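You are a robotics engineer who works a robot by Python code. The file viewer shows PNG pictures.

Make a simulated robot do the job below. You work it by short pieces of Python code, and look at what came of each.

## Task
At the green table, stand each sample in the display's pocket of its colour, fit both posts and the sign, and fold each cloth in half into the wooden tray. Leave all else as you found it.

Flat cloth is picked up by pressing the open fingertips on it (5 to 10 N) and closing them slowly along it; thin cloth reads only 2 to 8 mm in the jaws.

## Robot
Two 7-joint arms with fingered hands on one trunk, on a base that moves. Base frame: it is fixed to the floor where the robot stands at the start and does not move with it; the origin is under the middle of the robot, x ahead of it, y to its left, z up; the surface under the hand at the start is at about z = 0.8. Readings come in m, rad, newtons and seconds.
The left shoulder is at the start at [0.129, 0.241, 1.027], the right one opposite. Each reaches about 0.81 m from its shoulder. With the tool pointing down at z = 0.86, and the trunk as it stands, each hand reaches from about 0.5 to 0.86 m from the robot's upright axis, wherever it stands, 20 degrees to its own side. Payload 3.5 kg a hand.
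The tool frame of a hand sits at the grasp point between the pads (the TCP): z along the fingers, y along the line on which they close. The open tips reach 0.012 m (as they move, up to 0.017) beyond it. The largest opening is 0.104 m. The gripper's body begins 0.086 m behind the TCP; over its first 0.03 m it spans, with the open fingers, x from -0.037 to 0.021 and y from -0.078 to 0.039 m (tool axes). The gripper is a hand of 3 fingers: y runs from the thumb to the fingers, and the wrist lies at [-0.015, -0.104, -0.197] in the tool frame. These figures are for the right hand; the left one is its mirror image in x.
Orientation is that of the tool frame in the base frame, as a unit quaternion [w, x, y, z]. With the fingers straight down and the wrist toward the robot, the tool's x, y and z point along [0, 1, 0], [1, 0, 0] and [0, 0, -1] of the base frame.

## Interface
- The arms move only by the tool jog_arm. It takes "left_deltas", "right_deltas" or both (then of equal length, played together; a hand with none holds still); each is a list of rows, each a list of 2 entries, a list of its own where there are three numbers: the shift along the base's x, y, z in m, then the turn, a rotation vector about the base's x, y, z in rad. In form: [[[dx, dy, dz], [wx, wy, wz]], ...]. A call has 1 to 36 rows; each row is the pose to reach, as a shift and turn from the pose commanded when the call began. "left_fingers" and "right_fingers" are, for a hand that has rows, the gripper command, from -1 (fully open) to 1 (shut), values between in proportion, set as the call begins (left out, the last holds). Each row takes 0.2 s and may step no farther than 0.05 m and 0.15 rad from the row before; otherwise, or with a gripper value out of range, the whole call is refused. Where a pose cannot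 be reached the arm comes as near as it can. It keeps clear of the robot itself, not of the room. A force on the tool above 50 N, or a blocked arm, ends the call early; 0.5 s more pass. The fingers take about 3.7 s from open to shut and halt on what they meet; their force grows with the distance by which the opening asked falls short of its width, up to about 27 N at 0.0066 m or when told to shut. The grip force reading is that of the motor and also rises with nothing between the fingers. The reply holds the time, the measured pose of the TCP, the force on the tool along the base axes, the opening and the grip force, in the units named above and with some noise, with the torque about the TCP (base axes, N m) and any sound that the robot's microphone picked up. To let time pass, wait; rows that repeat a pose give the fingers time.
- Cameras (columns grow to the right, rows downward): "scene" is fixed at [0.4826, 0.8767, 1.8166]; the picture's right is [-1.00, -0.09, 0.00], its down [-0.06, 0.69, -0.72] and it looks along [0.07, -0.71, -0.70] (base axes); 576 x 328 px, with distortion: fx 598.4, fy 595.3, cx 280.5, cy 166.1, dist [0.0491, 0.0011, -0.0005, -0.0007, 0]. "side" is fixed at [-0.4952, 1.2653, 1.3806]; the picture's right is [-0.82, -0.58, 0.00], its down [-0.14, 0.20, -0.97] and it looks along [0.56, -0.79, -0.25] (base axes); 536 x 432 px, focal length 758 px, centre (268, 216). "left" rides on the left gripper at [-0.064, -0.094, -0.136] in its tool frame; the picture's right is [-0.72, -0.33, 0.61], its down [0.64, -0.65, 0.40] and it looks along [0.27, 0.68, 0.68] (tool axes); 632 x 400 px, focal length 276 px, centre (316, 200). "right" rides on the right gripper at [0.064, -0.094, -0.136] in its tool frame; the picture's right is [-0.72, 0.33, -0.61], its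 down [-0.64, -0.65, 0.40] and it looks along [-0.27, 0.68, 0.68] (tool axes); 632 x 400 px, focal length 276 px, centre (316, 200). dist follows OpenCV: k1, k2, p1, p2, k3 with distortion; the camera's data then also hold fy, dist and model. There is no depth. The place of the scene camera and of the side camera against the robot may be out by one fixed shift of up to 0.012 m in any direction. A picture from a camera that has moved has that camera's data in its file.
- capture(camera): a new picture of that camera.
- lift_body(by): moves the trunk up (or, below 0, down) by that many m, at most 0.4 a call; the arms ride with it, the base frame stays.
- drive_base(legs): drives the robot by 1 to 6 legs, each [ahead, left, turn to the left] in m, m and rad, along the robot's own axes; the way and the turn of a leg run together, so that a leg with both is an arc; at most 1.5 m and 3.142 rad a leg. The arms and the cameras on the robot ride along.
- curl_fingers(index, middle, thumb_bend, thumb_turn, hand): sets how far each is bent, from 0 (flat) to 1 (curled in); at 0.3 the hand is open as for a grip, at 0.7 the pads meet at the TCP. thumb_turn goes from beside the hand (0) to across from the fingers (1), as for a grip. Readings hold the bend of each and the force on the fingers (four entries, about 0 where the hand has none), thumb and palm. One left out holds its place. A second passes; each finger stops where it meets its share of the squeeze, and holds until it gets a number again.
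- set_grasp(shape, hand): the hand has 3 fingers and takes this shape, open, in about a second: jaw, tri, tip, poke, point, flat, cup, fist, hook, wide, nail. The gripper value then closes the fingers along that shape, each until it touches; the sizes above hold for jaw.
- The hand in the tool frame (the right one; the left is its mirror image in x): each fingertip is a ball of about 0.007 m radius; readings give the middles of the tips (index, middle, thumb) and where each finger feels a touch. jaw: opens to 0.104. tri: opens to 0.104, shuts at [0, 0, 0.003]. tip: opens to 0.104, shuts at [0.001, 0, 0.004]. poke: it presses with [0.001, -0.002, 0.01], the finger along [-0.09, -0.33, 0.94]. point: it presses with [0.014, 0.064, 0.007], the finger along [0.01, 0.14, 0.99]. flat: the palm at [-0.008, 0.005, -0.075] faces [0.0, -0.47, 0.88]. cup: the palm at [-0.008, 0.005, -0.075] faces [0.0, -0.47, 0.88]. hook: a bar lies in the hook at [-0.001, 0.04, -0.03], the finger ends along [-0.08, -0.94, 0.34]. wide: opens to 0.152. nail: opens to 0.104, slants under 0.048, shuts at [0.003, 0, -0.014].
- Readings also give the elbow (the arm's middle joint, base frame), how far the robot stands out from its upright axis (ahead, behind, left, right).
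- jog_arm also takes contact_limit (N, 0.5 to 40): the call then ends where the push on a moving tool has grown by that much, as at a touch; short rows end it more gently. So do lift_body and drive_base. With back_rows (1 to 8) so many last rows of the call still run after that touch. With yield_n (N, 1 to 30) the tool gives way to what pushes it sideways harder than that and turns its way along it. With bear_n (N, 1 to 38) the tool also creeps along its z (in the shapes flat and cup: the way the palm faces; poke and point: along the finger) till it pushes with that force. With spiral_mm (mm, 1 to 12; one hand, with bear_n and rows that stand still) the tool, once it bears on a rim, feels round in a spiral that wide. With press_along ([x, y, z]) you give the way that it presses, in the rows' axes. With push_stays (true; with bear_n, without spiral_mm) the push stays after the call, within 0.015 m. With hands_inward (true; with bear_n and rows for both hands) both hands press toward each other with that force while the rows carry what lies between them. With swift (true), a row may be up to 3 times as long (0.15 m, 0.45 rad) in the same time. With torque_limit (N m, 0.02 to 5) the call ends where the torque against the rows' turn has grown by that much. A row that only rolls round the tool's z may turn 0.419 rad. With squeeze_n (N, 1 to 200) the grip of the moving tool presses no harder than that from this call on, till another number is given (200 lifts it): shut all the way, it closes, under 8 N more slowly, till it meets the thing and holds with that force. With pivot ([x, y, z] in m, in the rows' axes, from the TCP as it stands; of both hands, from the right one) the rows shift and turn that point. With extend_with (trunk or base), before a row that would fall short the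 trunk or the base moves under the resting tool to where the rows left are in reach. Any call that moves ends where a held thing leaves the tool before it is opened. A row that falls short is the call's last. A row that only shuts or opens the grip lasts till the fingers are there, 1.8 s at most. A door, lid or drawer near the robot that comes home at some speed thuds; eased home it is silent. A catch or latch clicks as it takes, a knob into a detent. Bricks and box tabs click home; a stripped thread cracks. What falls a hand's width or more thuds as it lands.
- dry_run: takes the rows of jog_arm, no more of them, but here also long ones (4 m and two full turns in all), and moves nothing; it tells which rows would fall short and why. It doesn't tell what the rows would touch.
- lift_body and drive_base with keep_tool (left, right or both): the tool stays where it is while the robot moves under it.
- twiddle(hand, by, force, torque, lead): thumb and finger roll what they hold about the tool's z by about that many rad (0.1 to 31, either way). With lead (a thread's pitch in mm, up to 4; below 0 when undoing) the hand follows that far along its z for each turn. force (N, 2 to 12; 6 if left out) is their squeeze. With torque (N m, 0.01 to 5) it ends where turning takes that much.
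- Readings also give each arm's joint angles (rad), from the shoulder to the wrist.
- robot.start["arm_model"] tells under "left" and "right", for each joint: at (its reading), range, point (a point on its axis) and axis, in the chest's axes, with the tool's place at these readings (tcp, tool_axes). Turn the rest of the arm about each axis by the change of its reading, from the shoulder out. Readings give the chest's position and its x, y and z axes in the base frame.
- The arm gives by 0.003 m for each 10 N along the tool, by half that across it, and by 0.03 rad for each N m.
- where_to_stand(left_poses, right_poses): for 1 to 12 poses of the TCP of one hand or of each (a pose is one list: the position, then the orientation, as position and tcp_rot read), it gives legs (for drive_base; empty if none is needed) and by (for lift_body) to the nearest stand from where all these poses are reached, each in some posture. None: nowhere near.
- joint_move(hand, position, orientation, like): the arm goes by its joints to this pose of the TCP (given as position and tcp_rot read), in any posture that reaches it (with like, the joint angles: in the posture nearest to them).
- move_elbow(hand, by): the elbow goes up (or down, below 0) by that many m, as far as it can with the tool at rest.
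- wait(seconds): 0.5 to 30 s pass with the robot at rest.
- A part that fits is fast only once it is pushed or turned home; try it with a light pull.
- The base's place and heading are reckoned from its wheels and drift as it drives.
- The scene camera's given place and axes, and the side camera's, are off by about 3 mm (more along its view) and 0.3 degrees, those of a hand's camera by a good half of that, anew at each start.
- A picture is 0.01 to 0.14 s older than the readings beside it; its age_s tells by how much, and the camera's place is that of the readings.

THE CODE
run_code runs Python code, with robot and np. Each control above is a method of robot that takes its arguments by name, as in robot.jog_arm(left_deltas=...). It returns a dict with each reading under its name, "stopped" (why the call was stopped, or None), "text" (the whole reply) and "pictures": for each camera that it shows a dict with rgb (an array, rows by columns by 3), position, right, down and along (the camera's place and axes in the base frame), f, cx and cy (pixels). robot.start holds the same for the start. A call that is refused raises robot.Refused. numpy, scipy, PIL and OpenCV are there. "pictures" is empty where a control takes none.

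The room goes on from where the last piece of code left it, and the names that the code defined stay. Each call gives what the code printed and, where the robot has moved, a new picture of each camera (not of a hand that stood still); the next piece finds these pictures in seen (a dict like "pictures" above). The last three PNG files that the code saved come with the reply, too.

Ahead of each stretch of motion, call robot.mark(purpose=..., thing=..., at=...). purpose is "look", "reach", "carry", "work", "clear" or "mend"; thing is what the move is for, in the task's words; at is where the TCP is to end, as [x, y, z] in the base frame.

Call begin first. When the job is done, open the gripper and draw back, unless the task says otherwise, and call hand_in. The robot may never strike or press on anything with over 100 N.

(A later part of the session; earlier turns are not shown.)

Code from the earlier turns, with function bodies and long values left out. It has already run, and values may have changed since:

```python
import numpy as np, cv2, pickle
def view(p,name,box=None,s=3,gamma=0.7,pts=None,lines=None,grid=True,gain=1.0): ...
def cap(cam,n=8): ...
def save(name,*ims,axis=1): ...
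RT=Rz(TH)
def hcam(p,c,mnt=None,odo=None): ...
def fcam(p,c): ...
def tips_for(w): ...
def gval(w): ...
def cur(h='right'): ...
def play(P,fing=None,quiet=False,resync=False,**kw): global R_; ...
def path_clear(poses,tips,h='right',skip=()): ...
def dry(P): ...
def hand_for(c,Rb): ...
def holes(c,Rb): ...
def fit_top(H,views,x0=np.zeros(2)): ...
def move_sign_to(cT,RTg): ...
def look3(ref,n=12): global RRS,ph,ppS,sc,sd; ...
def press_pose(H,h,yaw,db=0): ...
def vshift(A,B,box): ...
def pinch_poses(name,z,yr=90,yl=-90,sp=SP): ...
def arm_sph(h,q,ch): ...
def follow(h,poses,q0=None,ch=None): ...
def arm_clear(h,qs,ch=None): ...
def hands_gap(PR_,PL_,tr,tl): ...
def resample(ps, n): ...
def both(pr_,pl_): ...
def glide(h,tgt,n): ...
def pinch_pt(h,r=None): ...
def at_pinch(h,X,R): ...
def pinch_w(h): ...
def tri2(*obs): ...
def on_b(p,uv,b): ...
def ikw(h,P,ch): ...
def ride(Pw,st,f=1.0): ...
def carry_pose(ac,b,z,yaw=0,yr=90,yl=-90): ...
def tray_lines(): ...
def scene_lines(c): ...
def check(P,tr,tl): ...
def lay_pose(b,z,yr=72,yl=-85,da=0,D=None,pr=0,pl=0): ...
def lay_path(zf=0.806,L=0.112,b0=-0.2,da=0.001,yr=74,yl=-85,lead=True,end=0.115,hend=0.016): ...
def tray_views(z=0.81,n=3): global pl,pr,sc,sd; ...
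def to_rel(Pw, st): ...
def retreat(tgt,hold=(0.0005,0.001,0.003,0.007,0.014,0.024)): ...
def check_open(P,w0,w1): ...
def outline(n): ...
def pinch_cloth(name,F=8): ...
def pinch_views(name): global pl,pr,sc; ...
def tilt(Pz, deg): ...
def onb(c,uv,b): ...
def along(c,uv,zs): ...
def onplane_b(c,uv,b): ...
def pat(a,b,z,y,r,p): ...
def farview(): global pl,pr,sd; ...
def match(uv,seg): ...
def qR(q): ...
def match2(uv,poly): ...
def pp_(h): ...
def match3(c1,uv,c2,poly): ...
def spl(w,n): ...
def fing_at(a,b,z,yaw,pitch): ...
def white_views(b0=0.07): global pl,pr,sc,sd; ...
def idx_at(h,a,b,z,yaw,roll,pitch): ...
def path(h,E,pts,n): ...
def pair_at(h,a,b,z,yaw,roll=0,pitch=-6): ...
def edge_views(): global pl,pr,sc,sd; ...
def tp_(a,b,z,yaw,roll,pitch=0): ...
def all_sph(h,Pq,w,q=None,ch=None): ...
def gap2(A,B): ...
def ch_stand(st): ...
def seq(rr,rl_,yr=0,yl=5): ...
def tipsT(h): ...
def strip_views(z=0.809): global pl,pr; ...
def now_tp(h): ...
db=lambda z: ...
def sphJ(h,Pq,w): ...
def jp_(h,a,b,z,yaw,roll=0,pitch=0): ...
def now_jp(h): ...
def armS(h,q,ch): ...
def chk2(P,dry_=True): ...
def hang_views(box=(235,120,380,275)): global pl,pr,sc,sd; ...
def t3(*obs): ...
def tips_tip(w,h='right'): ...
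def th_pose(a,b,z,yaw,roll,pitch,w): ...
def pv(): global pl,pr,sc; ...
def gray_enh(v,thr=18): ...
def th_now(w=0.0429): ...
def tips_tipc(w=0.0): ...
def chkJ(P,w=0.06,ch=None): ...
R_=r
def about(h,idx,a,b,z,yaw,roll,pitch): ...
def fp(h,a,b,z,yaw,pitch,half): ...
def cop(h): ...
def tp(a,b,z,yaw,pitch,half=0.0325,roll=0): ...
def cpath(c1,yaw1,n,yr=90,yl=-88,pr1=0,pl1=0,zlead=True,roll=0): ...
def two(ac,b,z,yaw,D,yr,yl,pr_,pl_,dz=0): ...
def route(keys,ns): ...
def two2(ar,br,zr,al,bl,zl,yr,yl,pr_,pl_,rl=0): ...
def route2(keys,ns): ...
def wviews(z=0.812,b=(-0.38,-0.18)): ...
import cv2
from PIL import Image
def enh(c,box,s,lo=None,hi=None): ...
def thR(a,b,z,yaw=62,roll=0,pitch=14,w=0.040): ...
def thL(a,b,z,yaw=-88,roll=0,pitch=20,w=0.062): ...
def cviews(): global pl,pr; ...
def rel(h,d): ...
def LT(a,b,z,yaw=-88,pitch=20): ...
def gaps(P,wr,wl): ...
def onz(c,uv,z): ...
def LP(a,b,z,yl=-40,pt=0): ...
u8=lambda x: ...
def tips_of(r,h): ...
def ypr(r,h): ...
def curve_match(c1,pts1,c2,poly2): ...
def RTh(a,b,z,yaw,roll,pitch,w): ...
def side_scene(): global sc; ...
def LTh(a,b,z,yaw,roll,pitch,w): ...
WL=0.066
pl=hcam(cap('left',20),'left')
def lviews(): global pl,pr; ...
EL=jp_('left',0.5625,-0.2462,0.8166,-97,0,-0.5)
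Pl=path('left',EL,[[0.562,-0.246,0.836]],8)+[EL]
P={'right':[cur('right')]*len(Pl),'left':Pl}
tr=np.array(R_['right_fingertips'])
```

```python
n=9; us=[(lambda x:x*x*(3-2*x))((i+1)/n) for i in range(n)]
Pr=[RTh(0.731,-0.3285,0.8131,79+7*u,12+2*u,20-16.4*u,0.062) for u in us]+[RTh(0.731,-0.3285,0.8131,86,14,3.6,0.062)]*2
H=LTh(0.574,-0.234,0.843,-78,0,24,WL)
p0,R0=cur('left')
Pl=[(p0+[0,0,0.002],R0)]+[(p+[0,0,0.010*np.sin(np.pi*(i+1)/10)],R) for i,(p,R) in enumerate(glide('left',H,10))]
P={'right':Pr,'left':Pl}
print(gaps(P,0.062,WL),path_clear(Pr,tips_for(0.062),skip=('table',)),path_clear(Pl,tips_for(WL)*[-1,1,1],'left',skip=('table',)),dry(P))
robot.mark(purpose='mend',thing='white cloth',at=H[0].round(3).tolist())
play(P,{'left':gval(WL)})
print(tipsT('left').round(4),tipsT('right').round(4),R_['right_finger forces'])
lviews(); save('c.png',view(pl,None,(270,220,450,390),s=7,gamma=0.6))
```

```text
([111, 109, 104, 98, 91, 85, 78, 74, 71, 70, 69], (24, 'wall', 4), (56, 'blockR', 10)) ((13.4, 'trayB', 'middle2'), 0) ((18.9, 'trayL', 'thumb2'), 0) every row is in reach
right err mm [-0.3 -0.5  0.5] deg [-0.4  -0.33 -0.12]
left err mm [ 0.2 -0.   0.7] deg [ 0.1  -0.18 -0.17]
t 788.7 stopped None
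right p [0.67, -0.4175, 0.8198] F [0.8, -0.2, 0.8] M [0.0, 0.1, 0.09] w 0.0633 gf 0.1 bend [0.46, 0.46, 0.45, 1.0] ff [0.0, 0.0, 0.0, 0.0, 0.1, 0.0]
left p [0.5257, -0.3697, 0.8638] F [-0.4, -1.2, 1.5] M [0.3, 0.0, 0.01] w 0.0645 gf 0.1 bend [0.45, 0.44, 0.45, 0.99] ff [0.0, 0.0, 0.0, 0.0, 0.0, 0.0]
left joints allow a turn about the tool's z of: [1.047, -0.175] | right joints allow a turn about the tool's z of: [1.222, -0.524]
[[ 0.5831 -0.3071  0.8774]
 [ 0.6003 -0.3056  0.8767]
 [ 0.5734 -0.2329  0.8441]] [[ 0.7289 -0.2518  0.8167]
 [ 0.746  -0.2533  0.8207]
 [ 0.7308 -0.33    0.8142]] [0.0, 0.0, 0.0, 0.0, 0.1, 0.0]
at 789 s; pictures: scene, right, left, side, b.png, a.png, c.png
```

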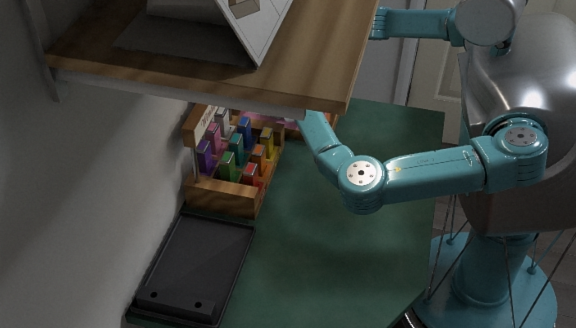

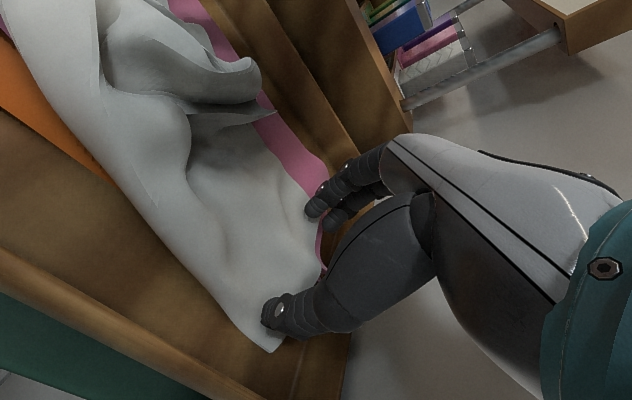

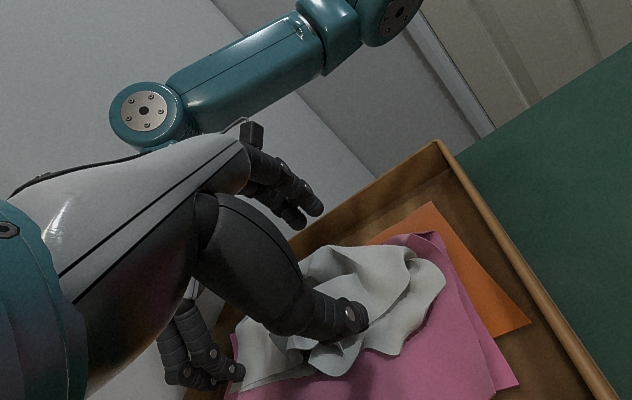

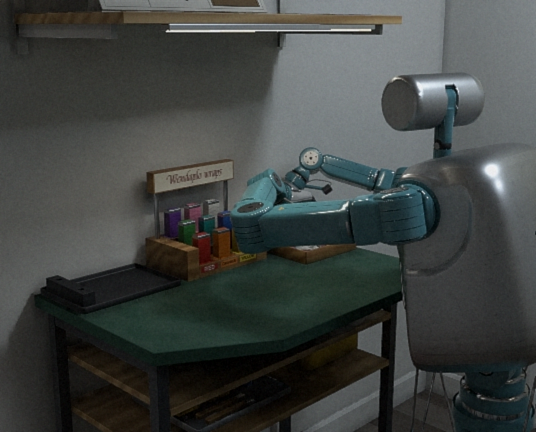

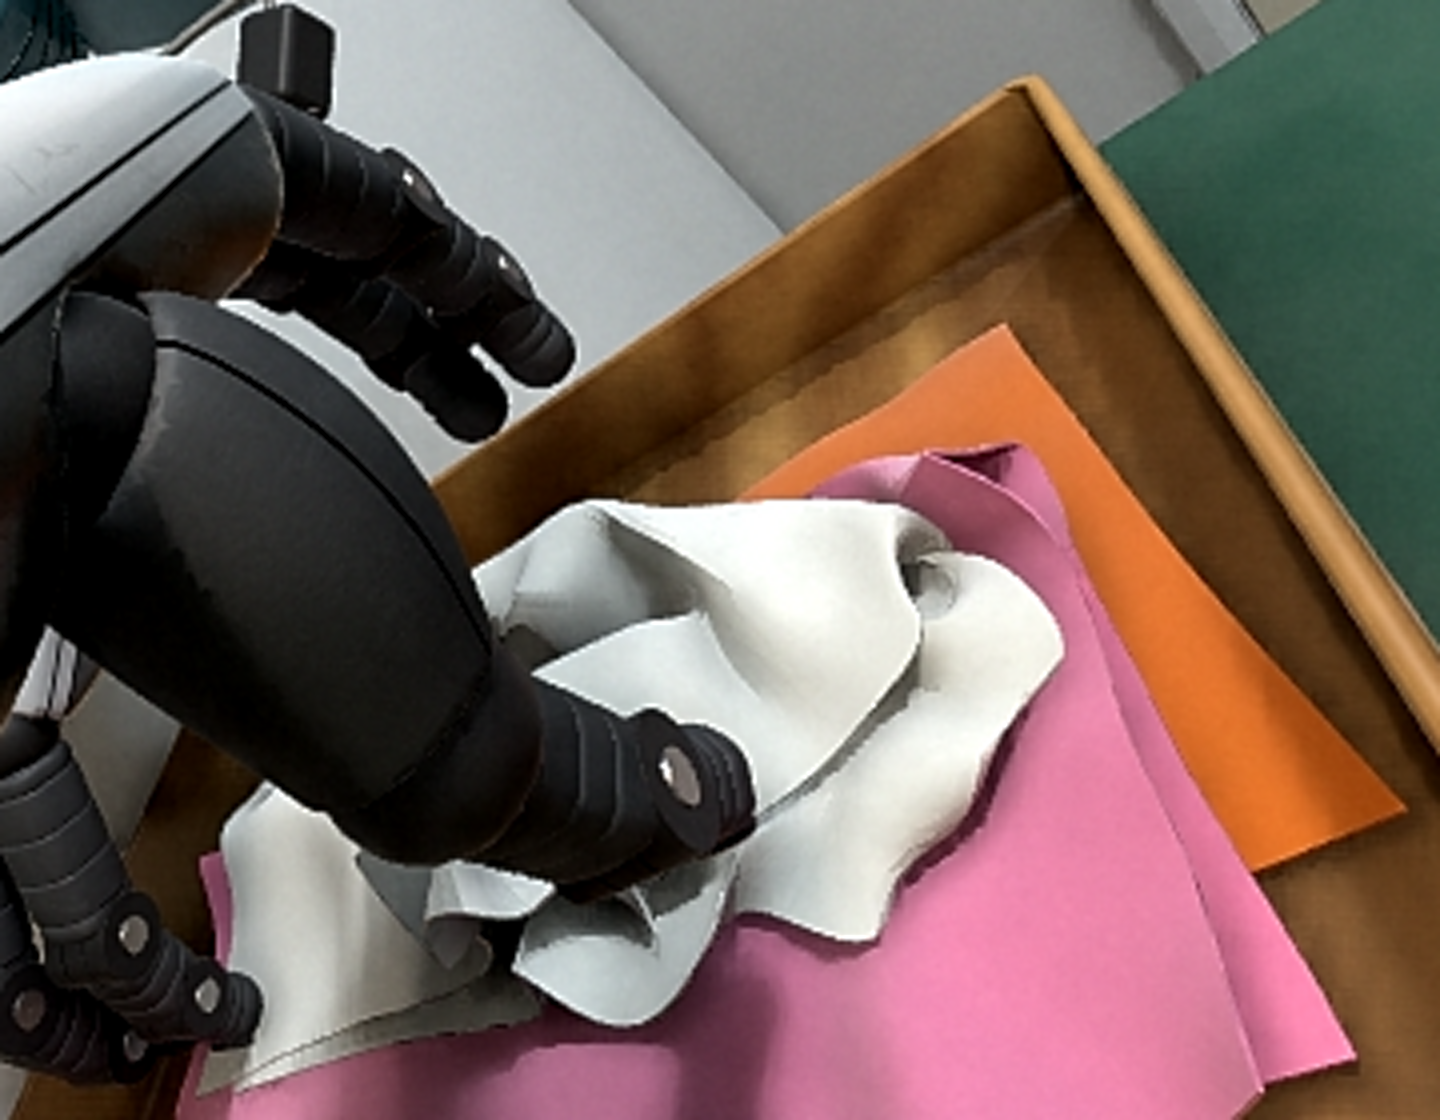

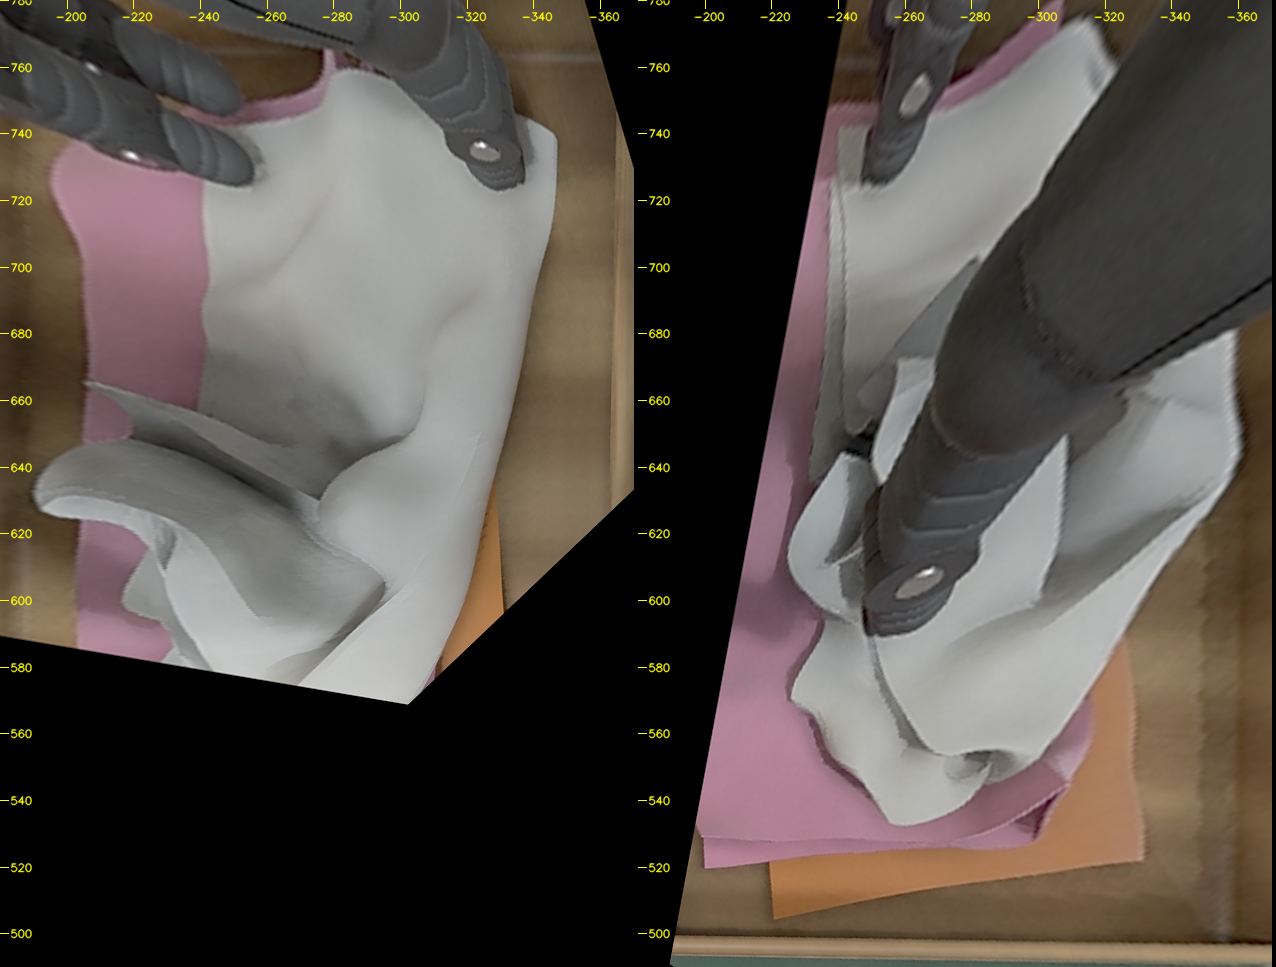

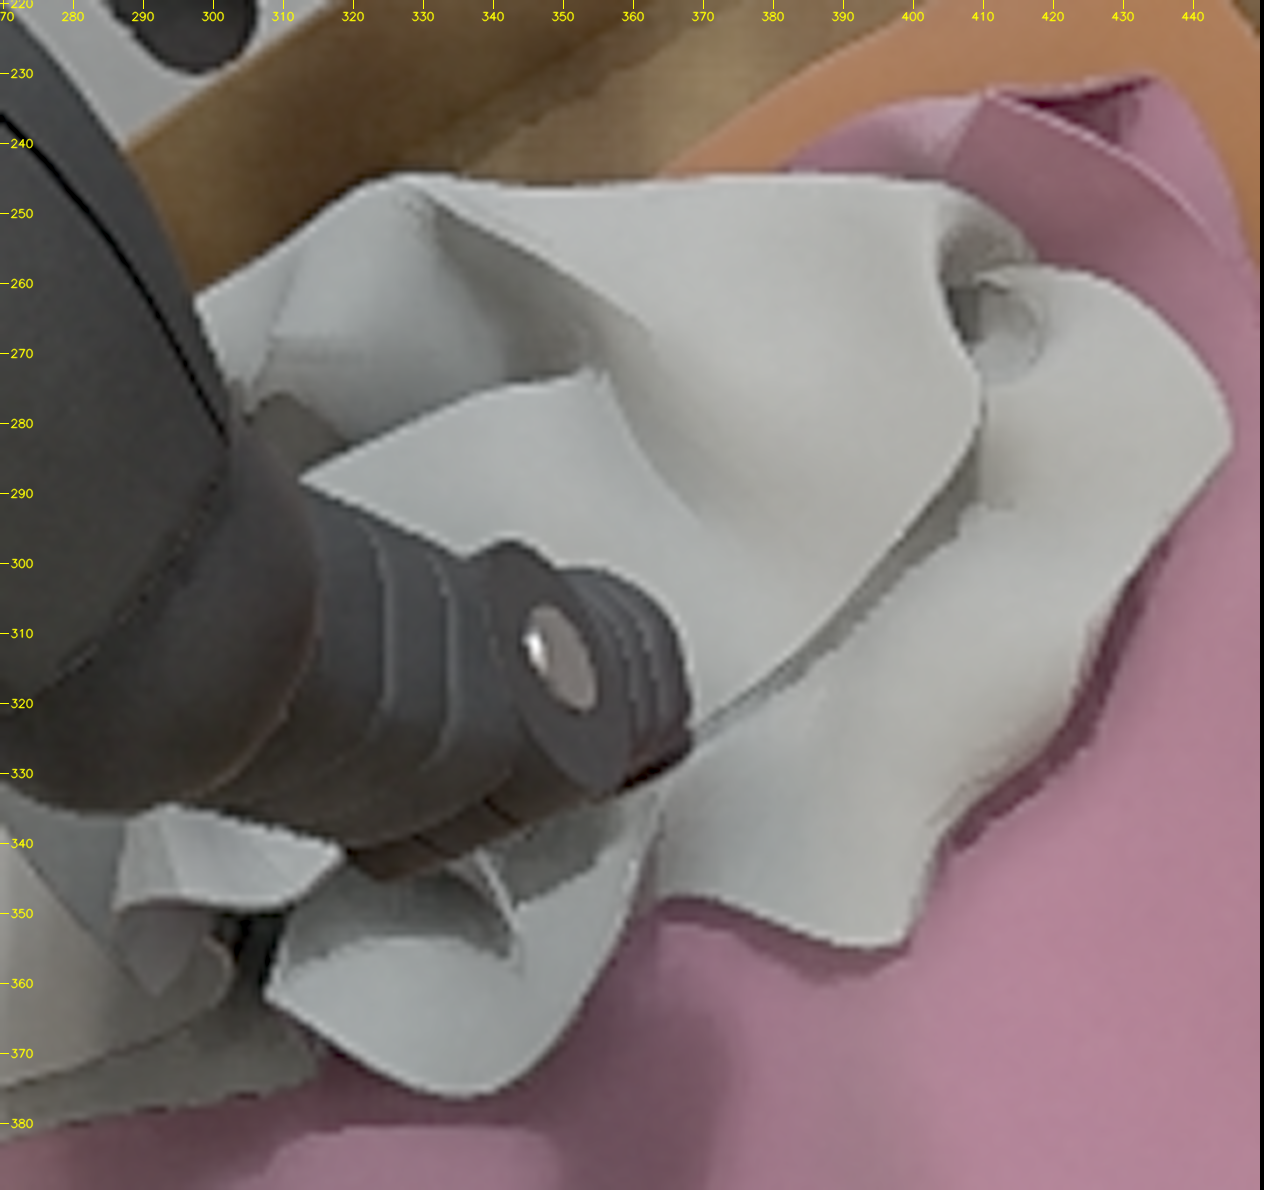

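```python
F0={h:np.array(R_[h+'_wrist_force']) for h in('left','right')}
keys=[(0.573,-0.2340,0.838),(0.5725,-0.2350,0.829),(0.572,-0.2360,0.822),(0.572,-0.2365,0.8175),(0.572,-0.2365,0.8153)]
Pl=[LTh(a,b,z,-78,0,24,WL) for a,b,z in keys]; Pl+=[Pl[-1]]*2
Pr=[RTh(0.731,-0.3285,0.8131-0.0010*u,86,14,3.6-1.2*u,0.062) for u in(0.3,0.7,1,1,1,1,1)]
robot.mark(purpose='mend',thing='white cloth',at=Pl[-1][0].round(3).tolist())
play({'left':Pl,'right':Pr})
print(tipsT('left').round(4),tipsT('right').round(4))
print({h:(np.array(R_[h+'_mean force'])-F0[h]).round(2) for h in F0})
```

```text
left err mm [-0.1 -0.2  0.6] deg [ 0.22 -0.29 -0.14]
right err mm [-0.4  0.3  1.2] deg [-0.01 -0.4  -0.15]
t 790.2 stopped None
left p [0.523, -0.372, 0.836] F [0.2, -2.2, 2.7] M [0.52, 0.05, -0.06] w 0.0645 gf 0.1 bend [0.45, 0.44, 0.45, 0.99] ff [0.1, 0.0, 0.0, 0.1, 0.1, 0.1]
right p [0.6701, -0.4167, 0.8187] F [1.2, -0.3, 3.2] M [0.05, 0.19, 0.11] w 0.0633 gf 0.1 bend [0.46, 0.46, 0.45, 1.0] ff [0.0, 0.1, 0.0, 0.0, 0.0, 0.1]
left joints allow a turn about the tool's z of: [1.047, -0.175] | right joints allow a turn about the tool's z of: [1.745, -0.524]
[[ 0.5809 -0.3099  0.8495]
 [ 0.598  -0.3083  0.8488]
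 [ 0.5712 -0.2356  0.8164]] [[ 0.7306 -0.2511  0.8149]
 [ 0.7462 -0.2526  0.8191]
 [ 0.7315 -0.3285  0.8139]]
{'left': array([ 0.87, -1.1 ,  0.99]), 'right': array([ 0.05, -0.43,  2.28])}
at 790 s; pictures: scene, left, side
```

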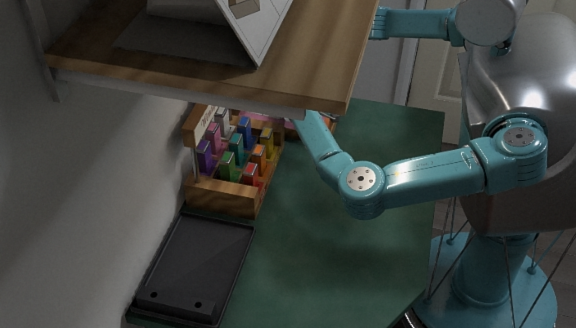

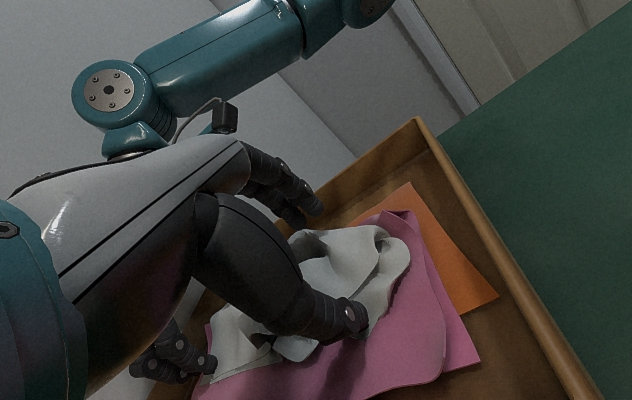

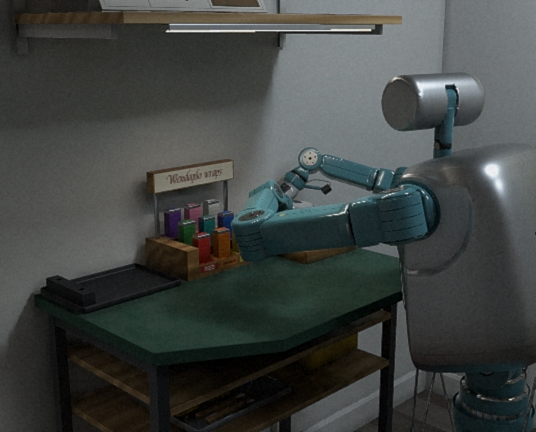

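```python
us=[0,0.07,0.25,0.5,0.75,0.93,1,1]
Pl=[LTh(0.572-0.028*u,-0.2365+0.002*u,0.8153,-78,0,24,WL) for u in us]
Pr=[RTh(0.731,-0.3285,0.8112,86,14,2.4,0.062)]*len(Pl)
robot.mark(purpose='mend',thing='white cloth',at=Pl[-1][0].round(3).tolist())
play({'left':Pl,'right':Pr})
print(tipsT('left').round(4),tipsT('right').round(4))
lviews()
```

```text
left err mm [-0.3  0.   0.8] deg [ 0.22 -0.31 -0.25]
right err mm [-0.2 -0.1  1.8] deg [ 0.11 -0.42 -0.25]
t 792.4 stopped None
left p [0.4956, -0.365, 0.8362] F [0.7, -2.1, 2.0] M [0.41, 0.07, -0.11] w 0.0639 gf 0.1 bend [0.45, 0.44, 0.46, 0.99] ff [0.1, 0.0, 0.0, 0.0, 0.0, 0.0]
right p [0.6703, -0.4171, 0.8184] F [1.5, -0.9, 4.3] M [0.09, 0.12, 0.04] w 0.0606 gf 0.2 bend [0.46, 0.46, 0.49, 1.0] ff [0.0, 0.1, 0.0, 0.1, 0.0, 0.1]
left joints allow a turn about the tool's z of: [1.92, -0.175] | right joints allow a turn about the tool's z of: [2.269, -0.524]
[[ 0.5526 -0.3077  0.8497]
 [ 0.5697 -0.3062  0.849 ]
 [ 0.5436 -0.2335  0.8176]] [[ 0.73   -0.2523  0.815 ]
 [ 0.7465 -0.253   0.8188]
 [ 0.7303 -0.3288  0.8144]]
at 792 s; pictures: scene, left, side, b.png, a.png
```

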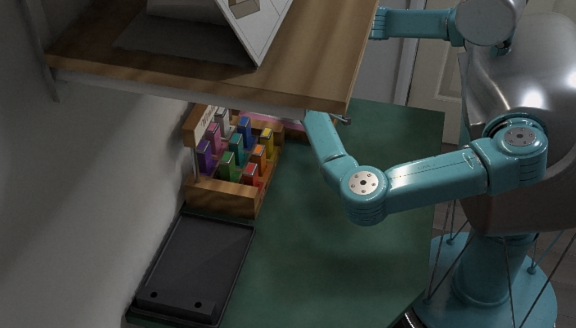

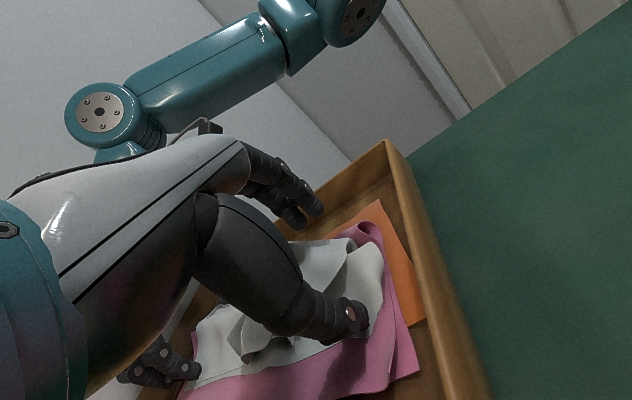

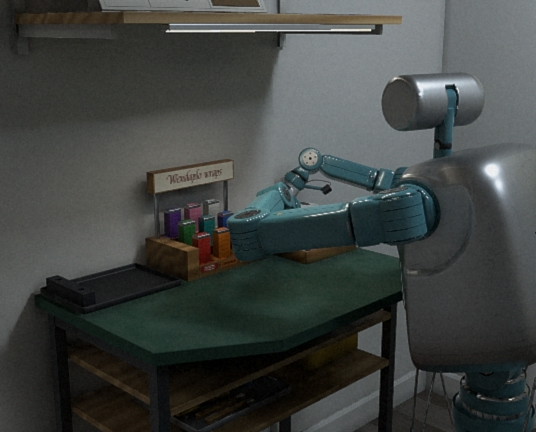

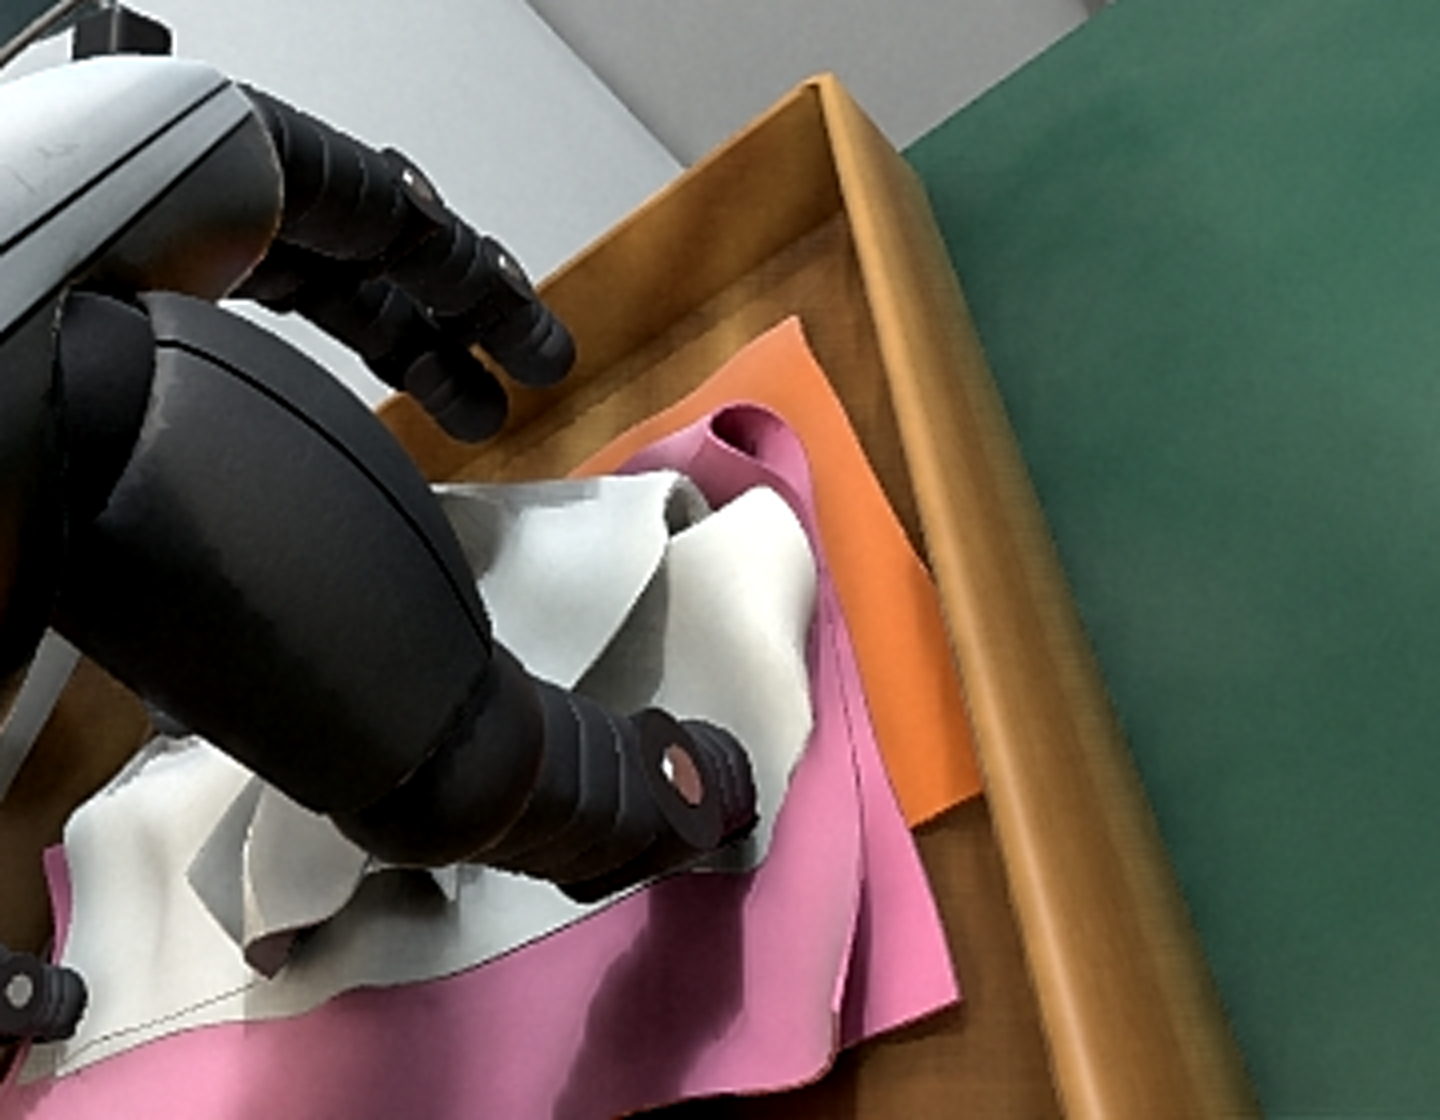

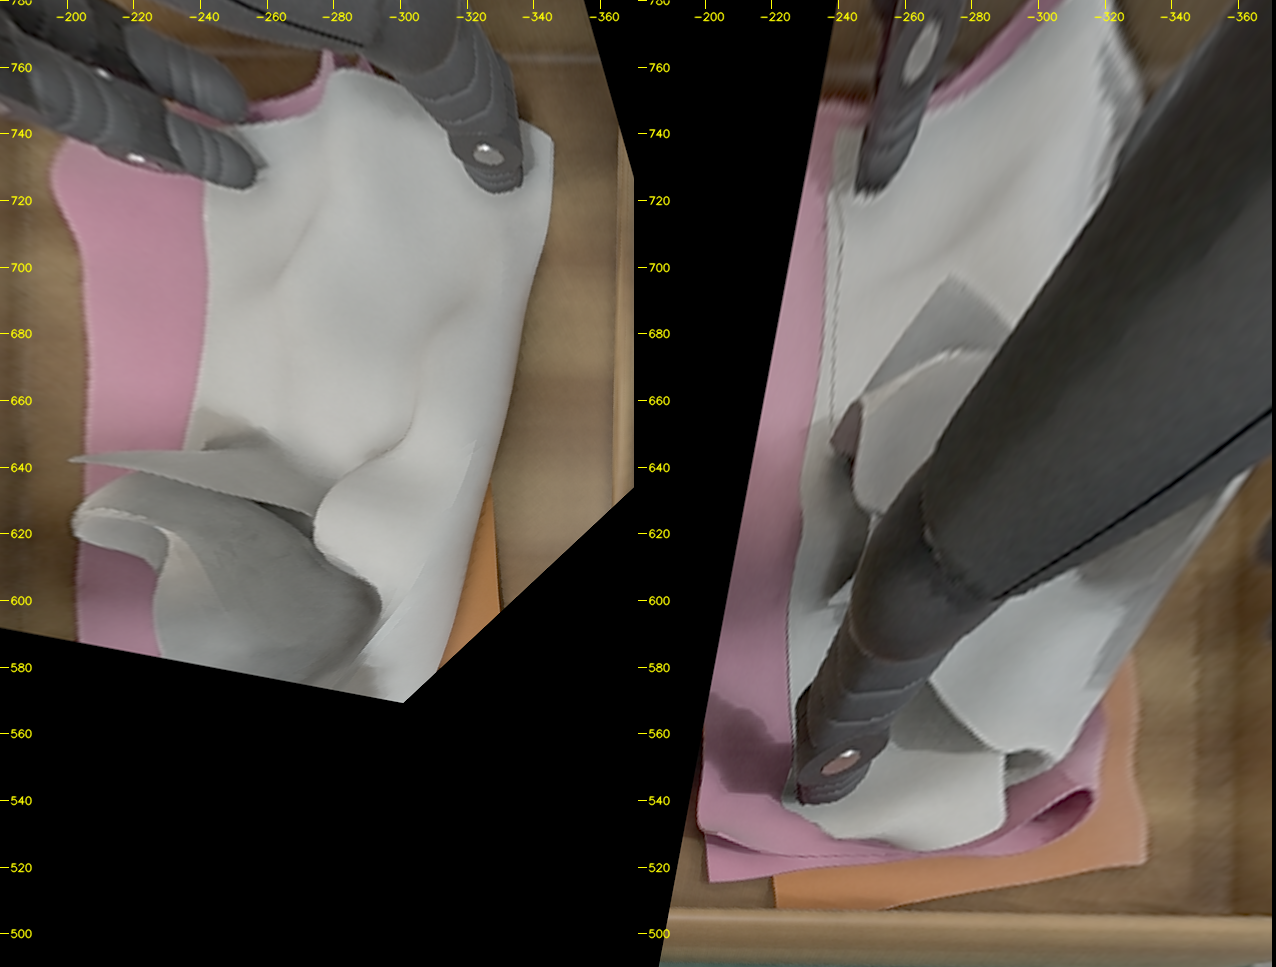

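```python
pl=hcam(cap('left',30),'left')
save('b.png',view(pl,None,(180,320,340,400),s=9,gamma=0.6))
im=np.array(pl['rgb'])[330:395,215:325]; g=im.mean(2); hi=np.percentile(g,99); lo=hi*0.3
Image.fromarray(u8(cv2.resize(np.clip((im-lo)/(hi-lo),0,1)*255,None,fx=13,fy=13,interpolation=cv2.INTER_CUBIC))).save('a.png')
save('c.png',view(pl,None,(320,220,420,350),s=9,gamma=0.6))
```

```text
at 792 s; pictures: b.png, a.png, c.png
```

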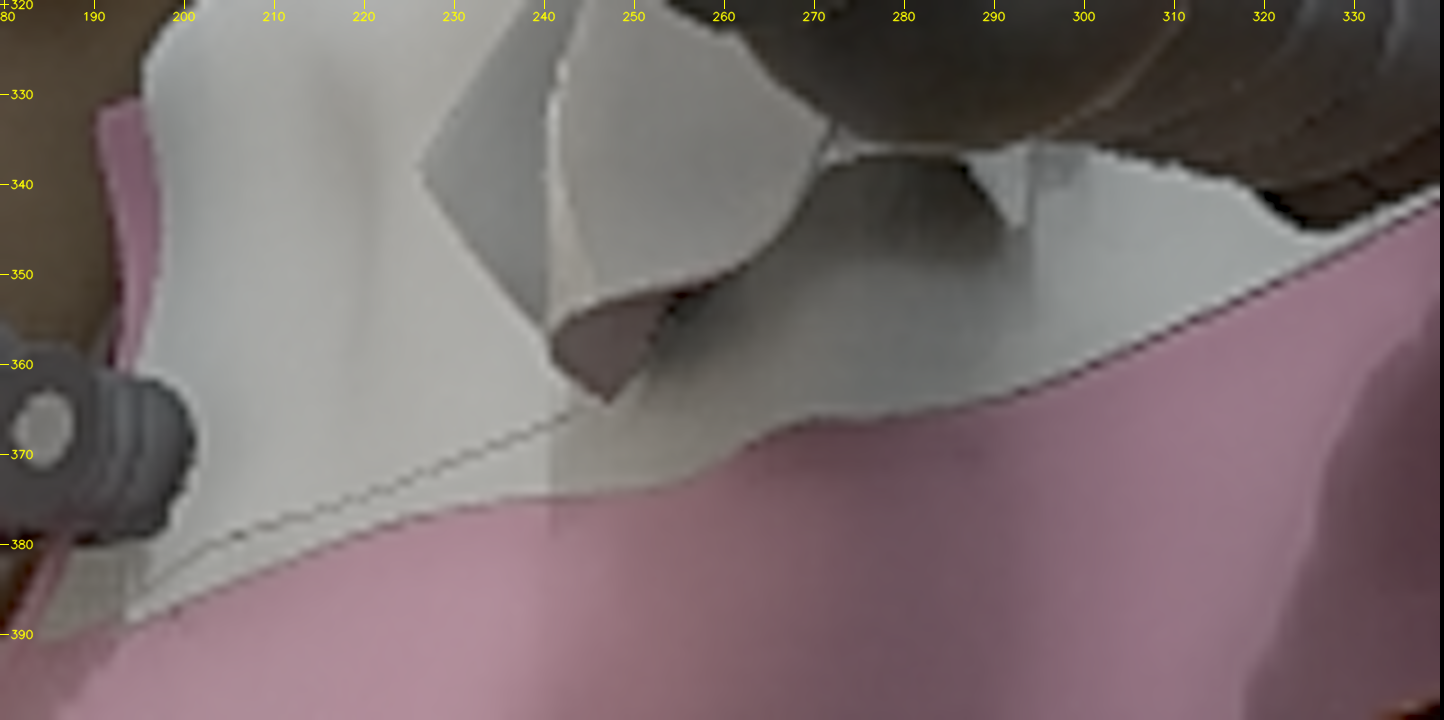

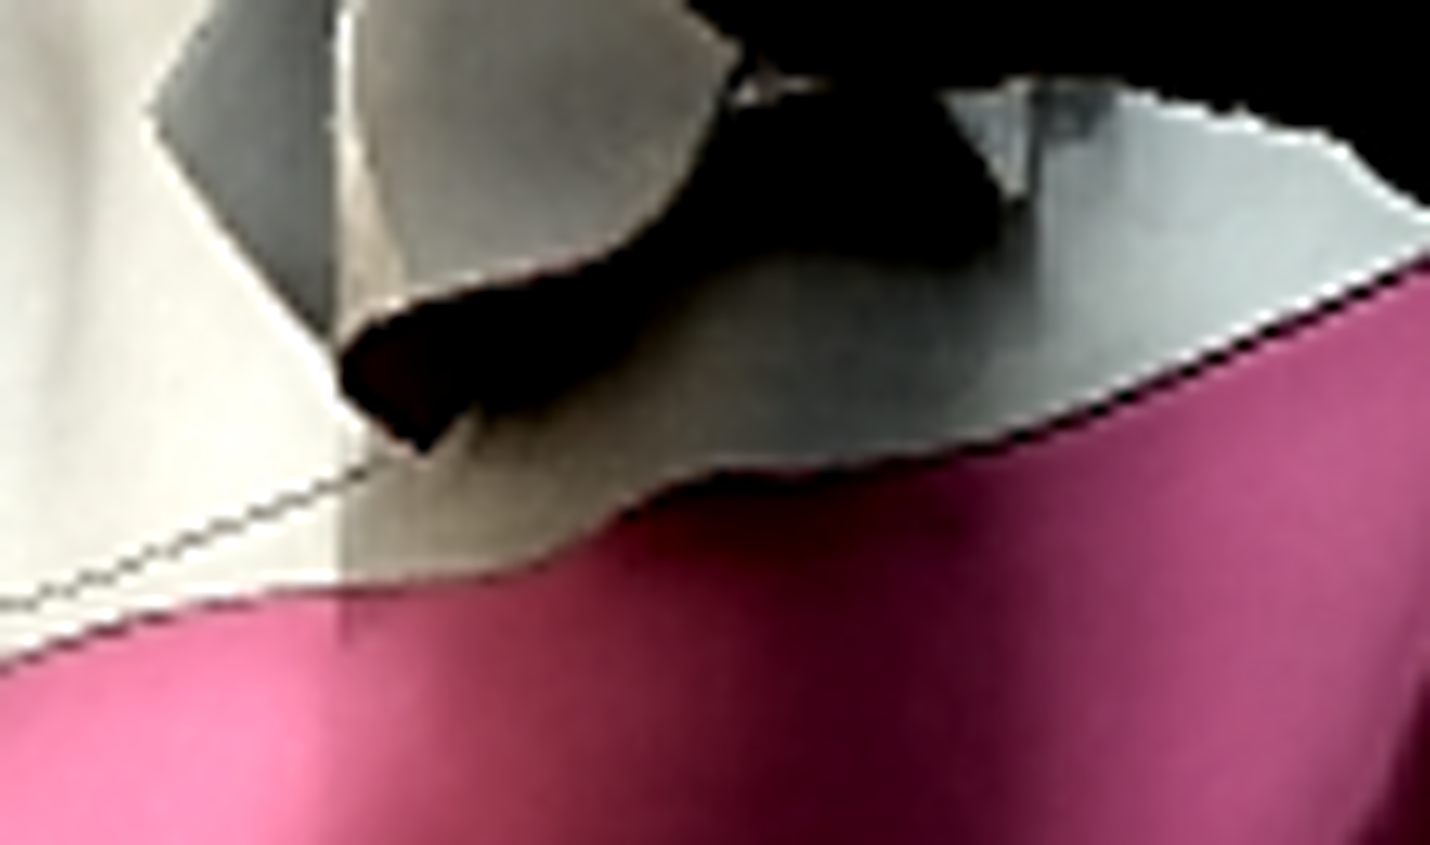

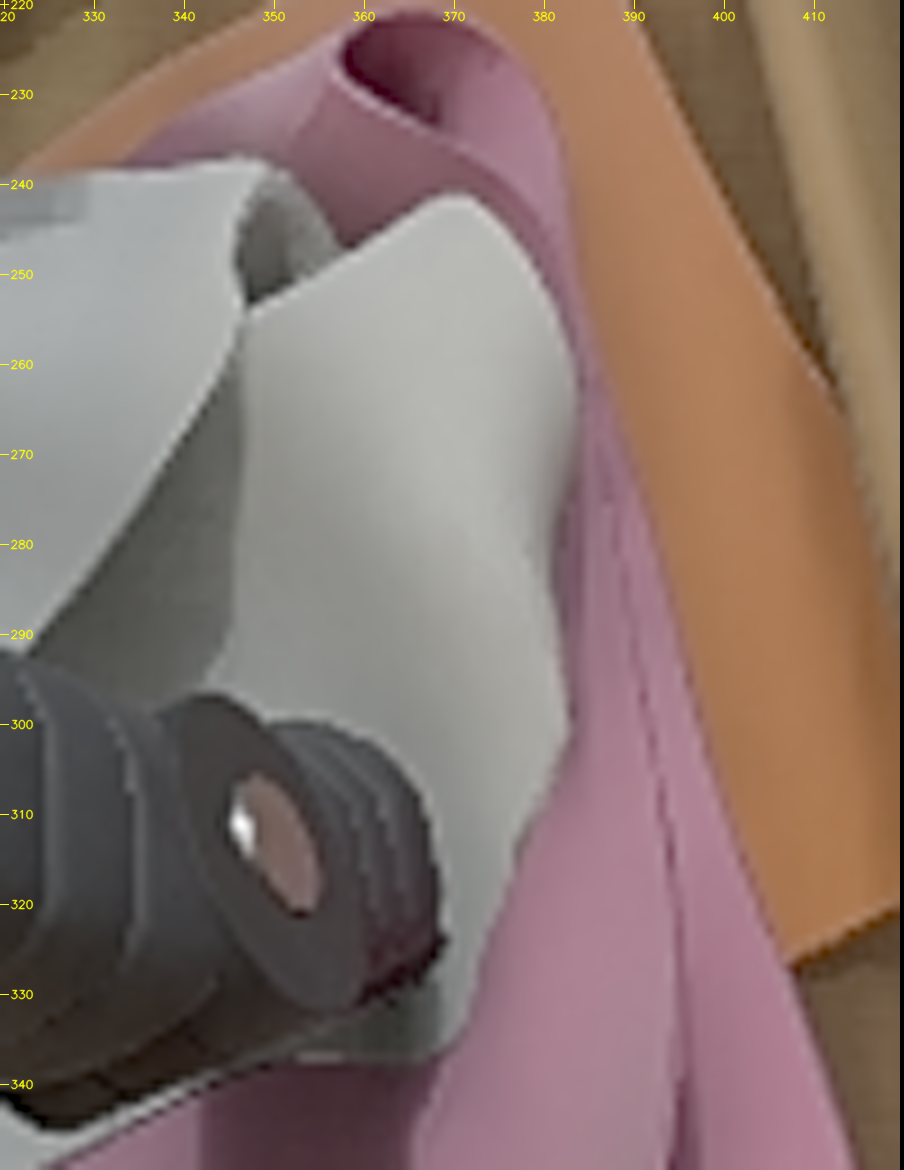

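```python
for uv in[(370,241),(380,252),(384,262),(381,283),(383,300),(369,336),(347,254),(358,247),(368,262),(366,275),(347,237),(357,248),(323,292)]:
    print(uv,[onz(pl,uv,z)[:2].tolist() for z in(0.812,0.818,0.824,0.830)])
print(np.array(pl['position'])@RT)
sd=fcam(cap('side',30),'side'); sc=fcam(cap('scene',20),'scene')
Image.fromarray(enh(sd,(275,220,345,265),18)).save('a.png')
Image.fromarray(enh(sc,(285,100,345,140),20)).save('b.png')
```

```text
(370, 241) [[0.5331, -0.2894], [0.5291, -0.2815], [0.5251, -0.2736], [0.5211, -0.2657]]
(380, 252) [[0.5263, -0.2744], [0.5227, -0.2674], [0.5191, -0.2603], [0.5155, -0.2532]]
(384, 262) [[0.5245, -0.2648], [0.521, -0.2582], [0.5175, -0.2516], [0.5139, -0.2451]]
(381, 283) [[0.5284, -0.2509], [0.5247, -0.2451], [0.5209, -0.2392], [0.5172, -0.2334]]
(383, 300) [[0.5284, -0.2396], [0.5247, -0.2343], [0.521, -0.2291], [0.5172, -0.2239]]
(369, 336) [[0.5391, -0.223], [0.5348, -0.2187], [0.5305, -0.2144], [0.5261, -0.2101]]
(347, 254) [[0.5539, -0.2899], [0.5487, -0.2819], [0.5436, -0.274], [0.5385, -0.2661]]
(358, 247) [[0.5436, -0.2904], [0.5391, -0.2825], [0.5345, -0.2745], [0.5299, -0.2665]]
(368, 262) [[0.5361, -0.2716], [0.532, -0.2646], [0.5278, -0.2577], [0.5236, -0.2508]]
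(366, 275) [[0.5384, -0.262], [0.5341, -0.2556], [0.5298, -0.2492], [0.5255, -0.2428]]
(347, 237) [[0.5539, -0.3085], [0.5488, -0.2996], [0.5437, -0.2906], [0.5386, -0.2817]]
(357, 248) [[0.5446, -0.29], [0.5399, -0.2821], [0.5353, -0.2741], [0.5307, -0.2662]]
(323, 292) [[0.5755, -0.2666], [0.5692, -0.26], [0.5629, -0.2533], [0.5566, -0.2466]]
[ 0.4595 -0.1437  0.9225]
at 792 s; pictures: a.png, b.png
```

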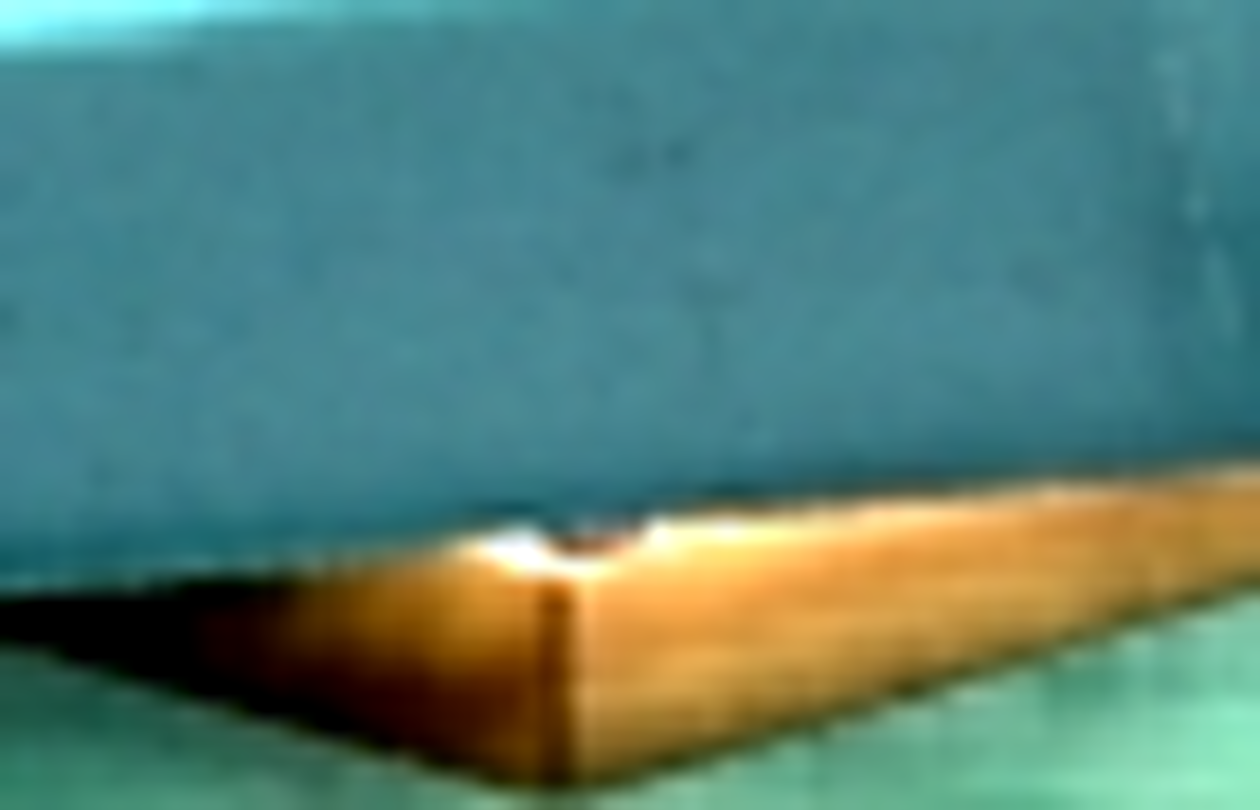

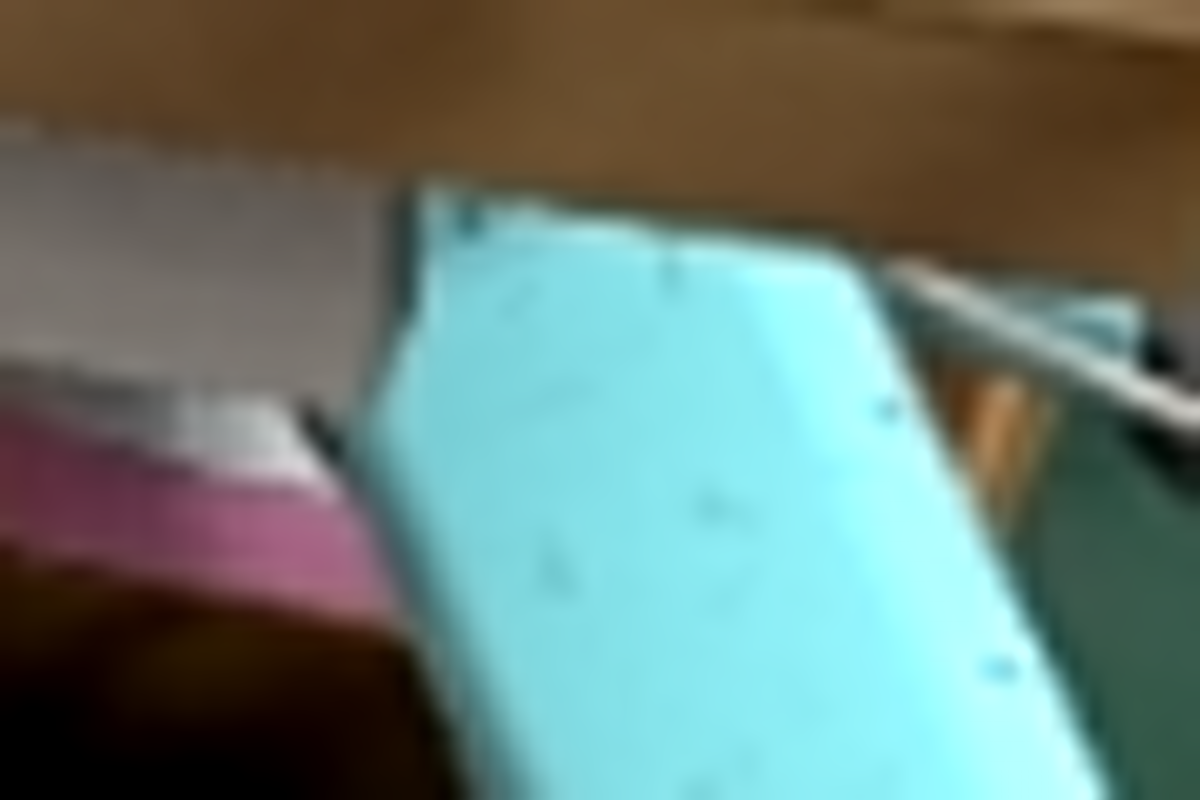

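```python
keys=[(0.544,-0.2345,0.8185),(0.5435,-0.2355,0.8255),(0.541,-0.243,0.833),(0.537,-0.253,0.834),(0.535,-0.2585,0.828),(0.535,-0.2595,0.821),(0.535,-0.2595,0.8163)]
keys+=[(0.5345,-0.2585,0.8160),(0.533,-0.2550,0.8160),(0.531,-0.2505,0.8160),(0.529,-0.2465,0.8160),(0.528,-0.2450,0.8160)]
Pl=[LTh(a,b,z,-78,0,24,WL) for a,b,z in keys]
print(path_clear(Pl,tips_for(WL)*[-1,1,1],'left',skip=('table',)),gaps({'left':Pl,'right':[cur('right')]*len(Pl)},0.062,WL))
robot.mark(purpose='mend',thing='white cloth',at=Pl[-1][0].round(3).tolist())
play({'left':Pl})
print(tipsT('left').round(4))
lviews(); save('c.png',view(pl,None,(290,220,420,360),s=8,gamma=0.6))
```

```text
((17.6, 'trayF', 'thumb1'), 11) ([86, 83, 76, 70, 70, 72, 74, 75, 78, 82, 86, 88], (24, 'wall', 0), (50, 'blockR', 0))
left err mm [-0.1 -0.1  0.9] deg [ 0.22 -0.31 -0.25]
t 795.2 stopped None
left p [0.4782, -0.3727, 0.837] F [0.6, -2.2, 2.0] M [0.42, 0.06, -0.1] w 0.0642 gf 0.0 bend [0.45, 0.44, 0.46, 0.99] ff [0.0, 0.1, 0.1, 0.1, 0.0, 0.1]
left joints allow a turn about the tool's z of: [2.443, 0.0]
[[ 0.5368 -0.3183  0.8505]
 [ 0.5539 -0.3168  0.8498]
 [ 0.5281 -0.2439  0.8174]]
at 795 s; pictures: scene, right, left, side, b.png, a.png, c.png
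```

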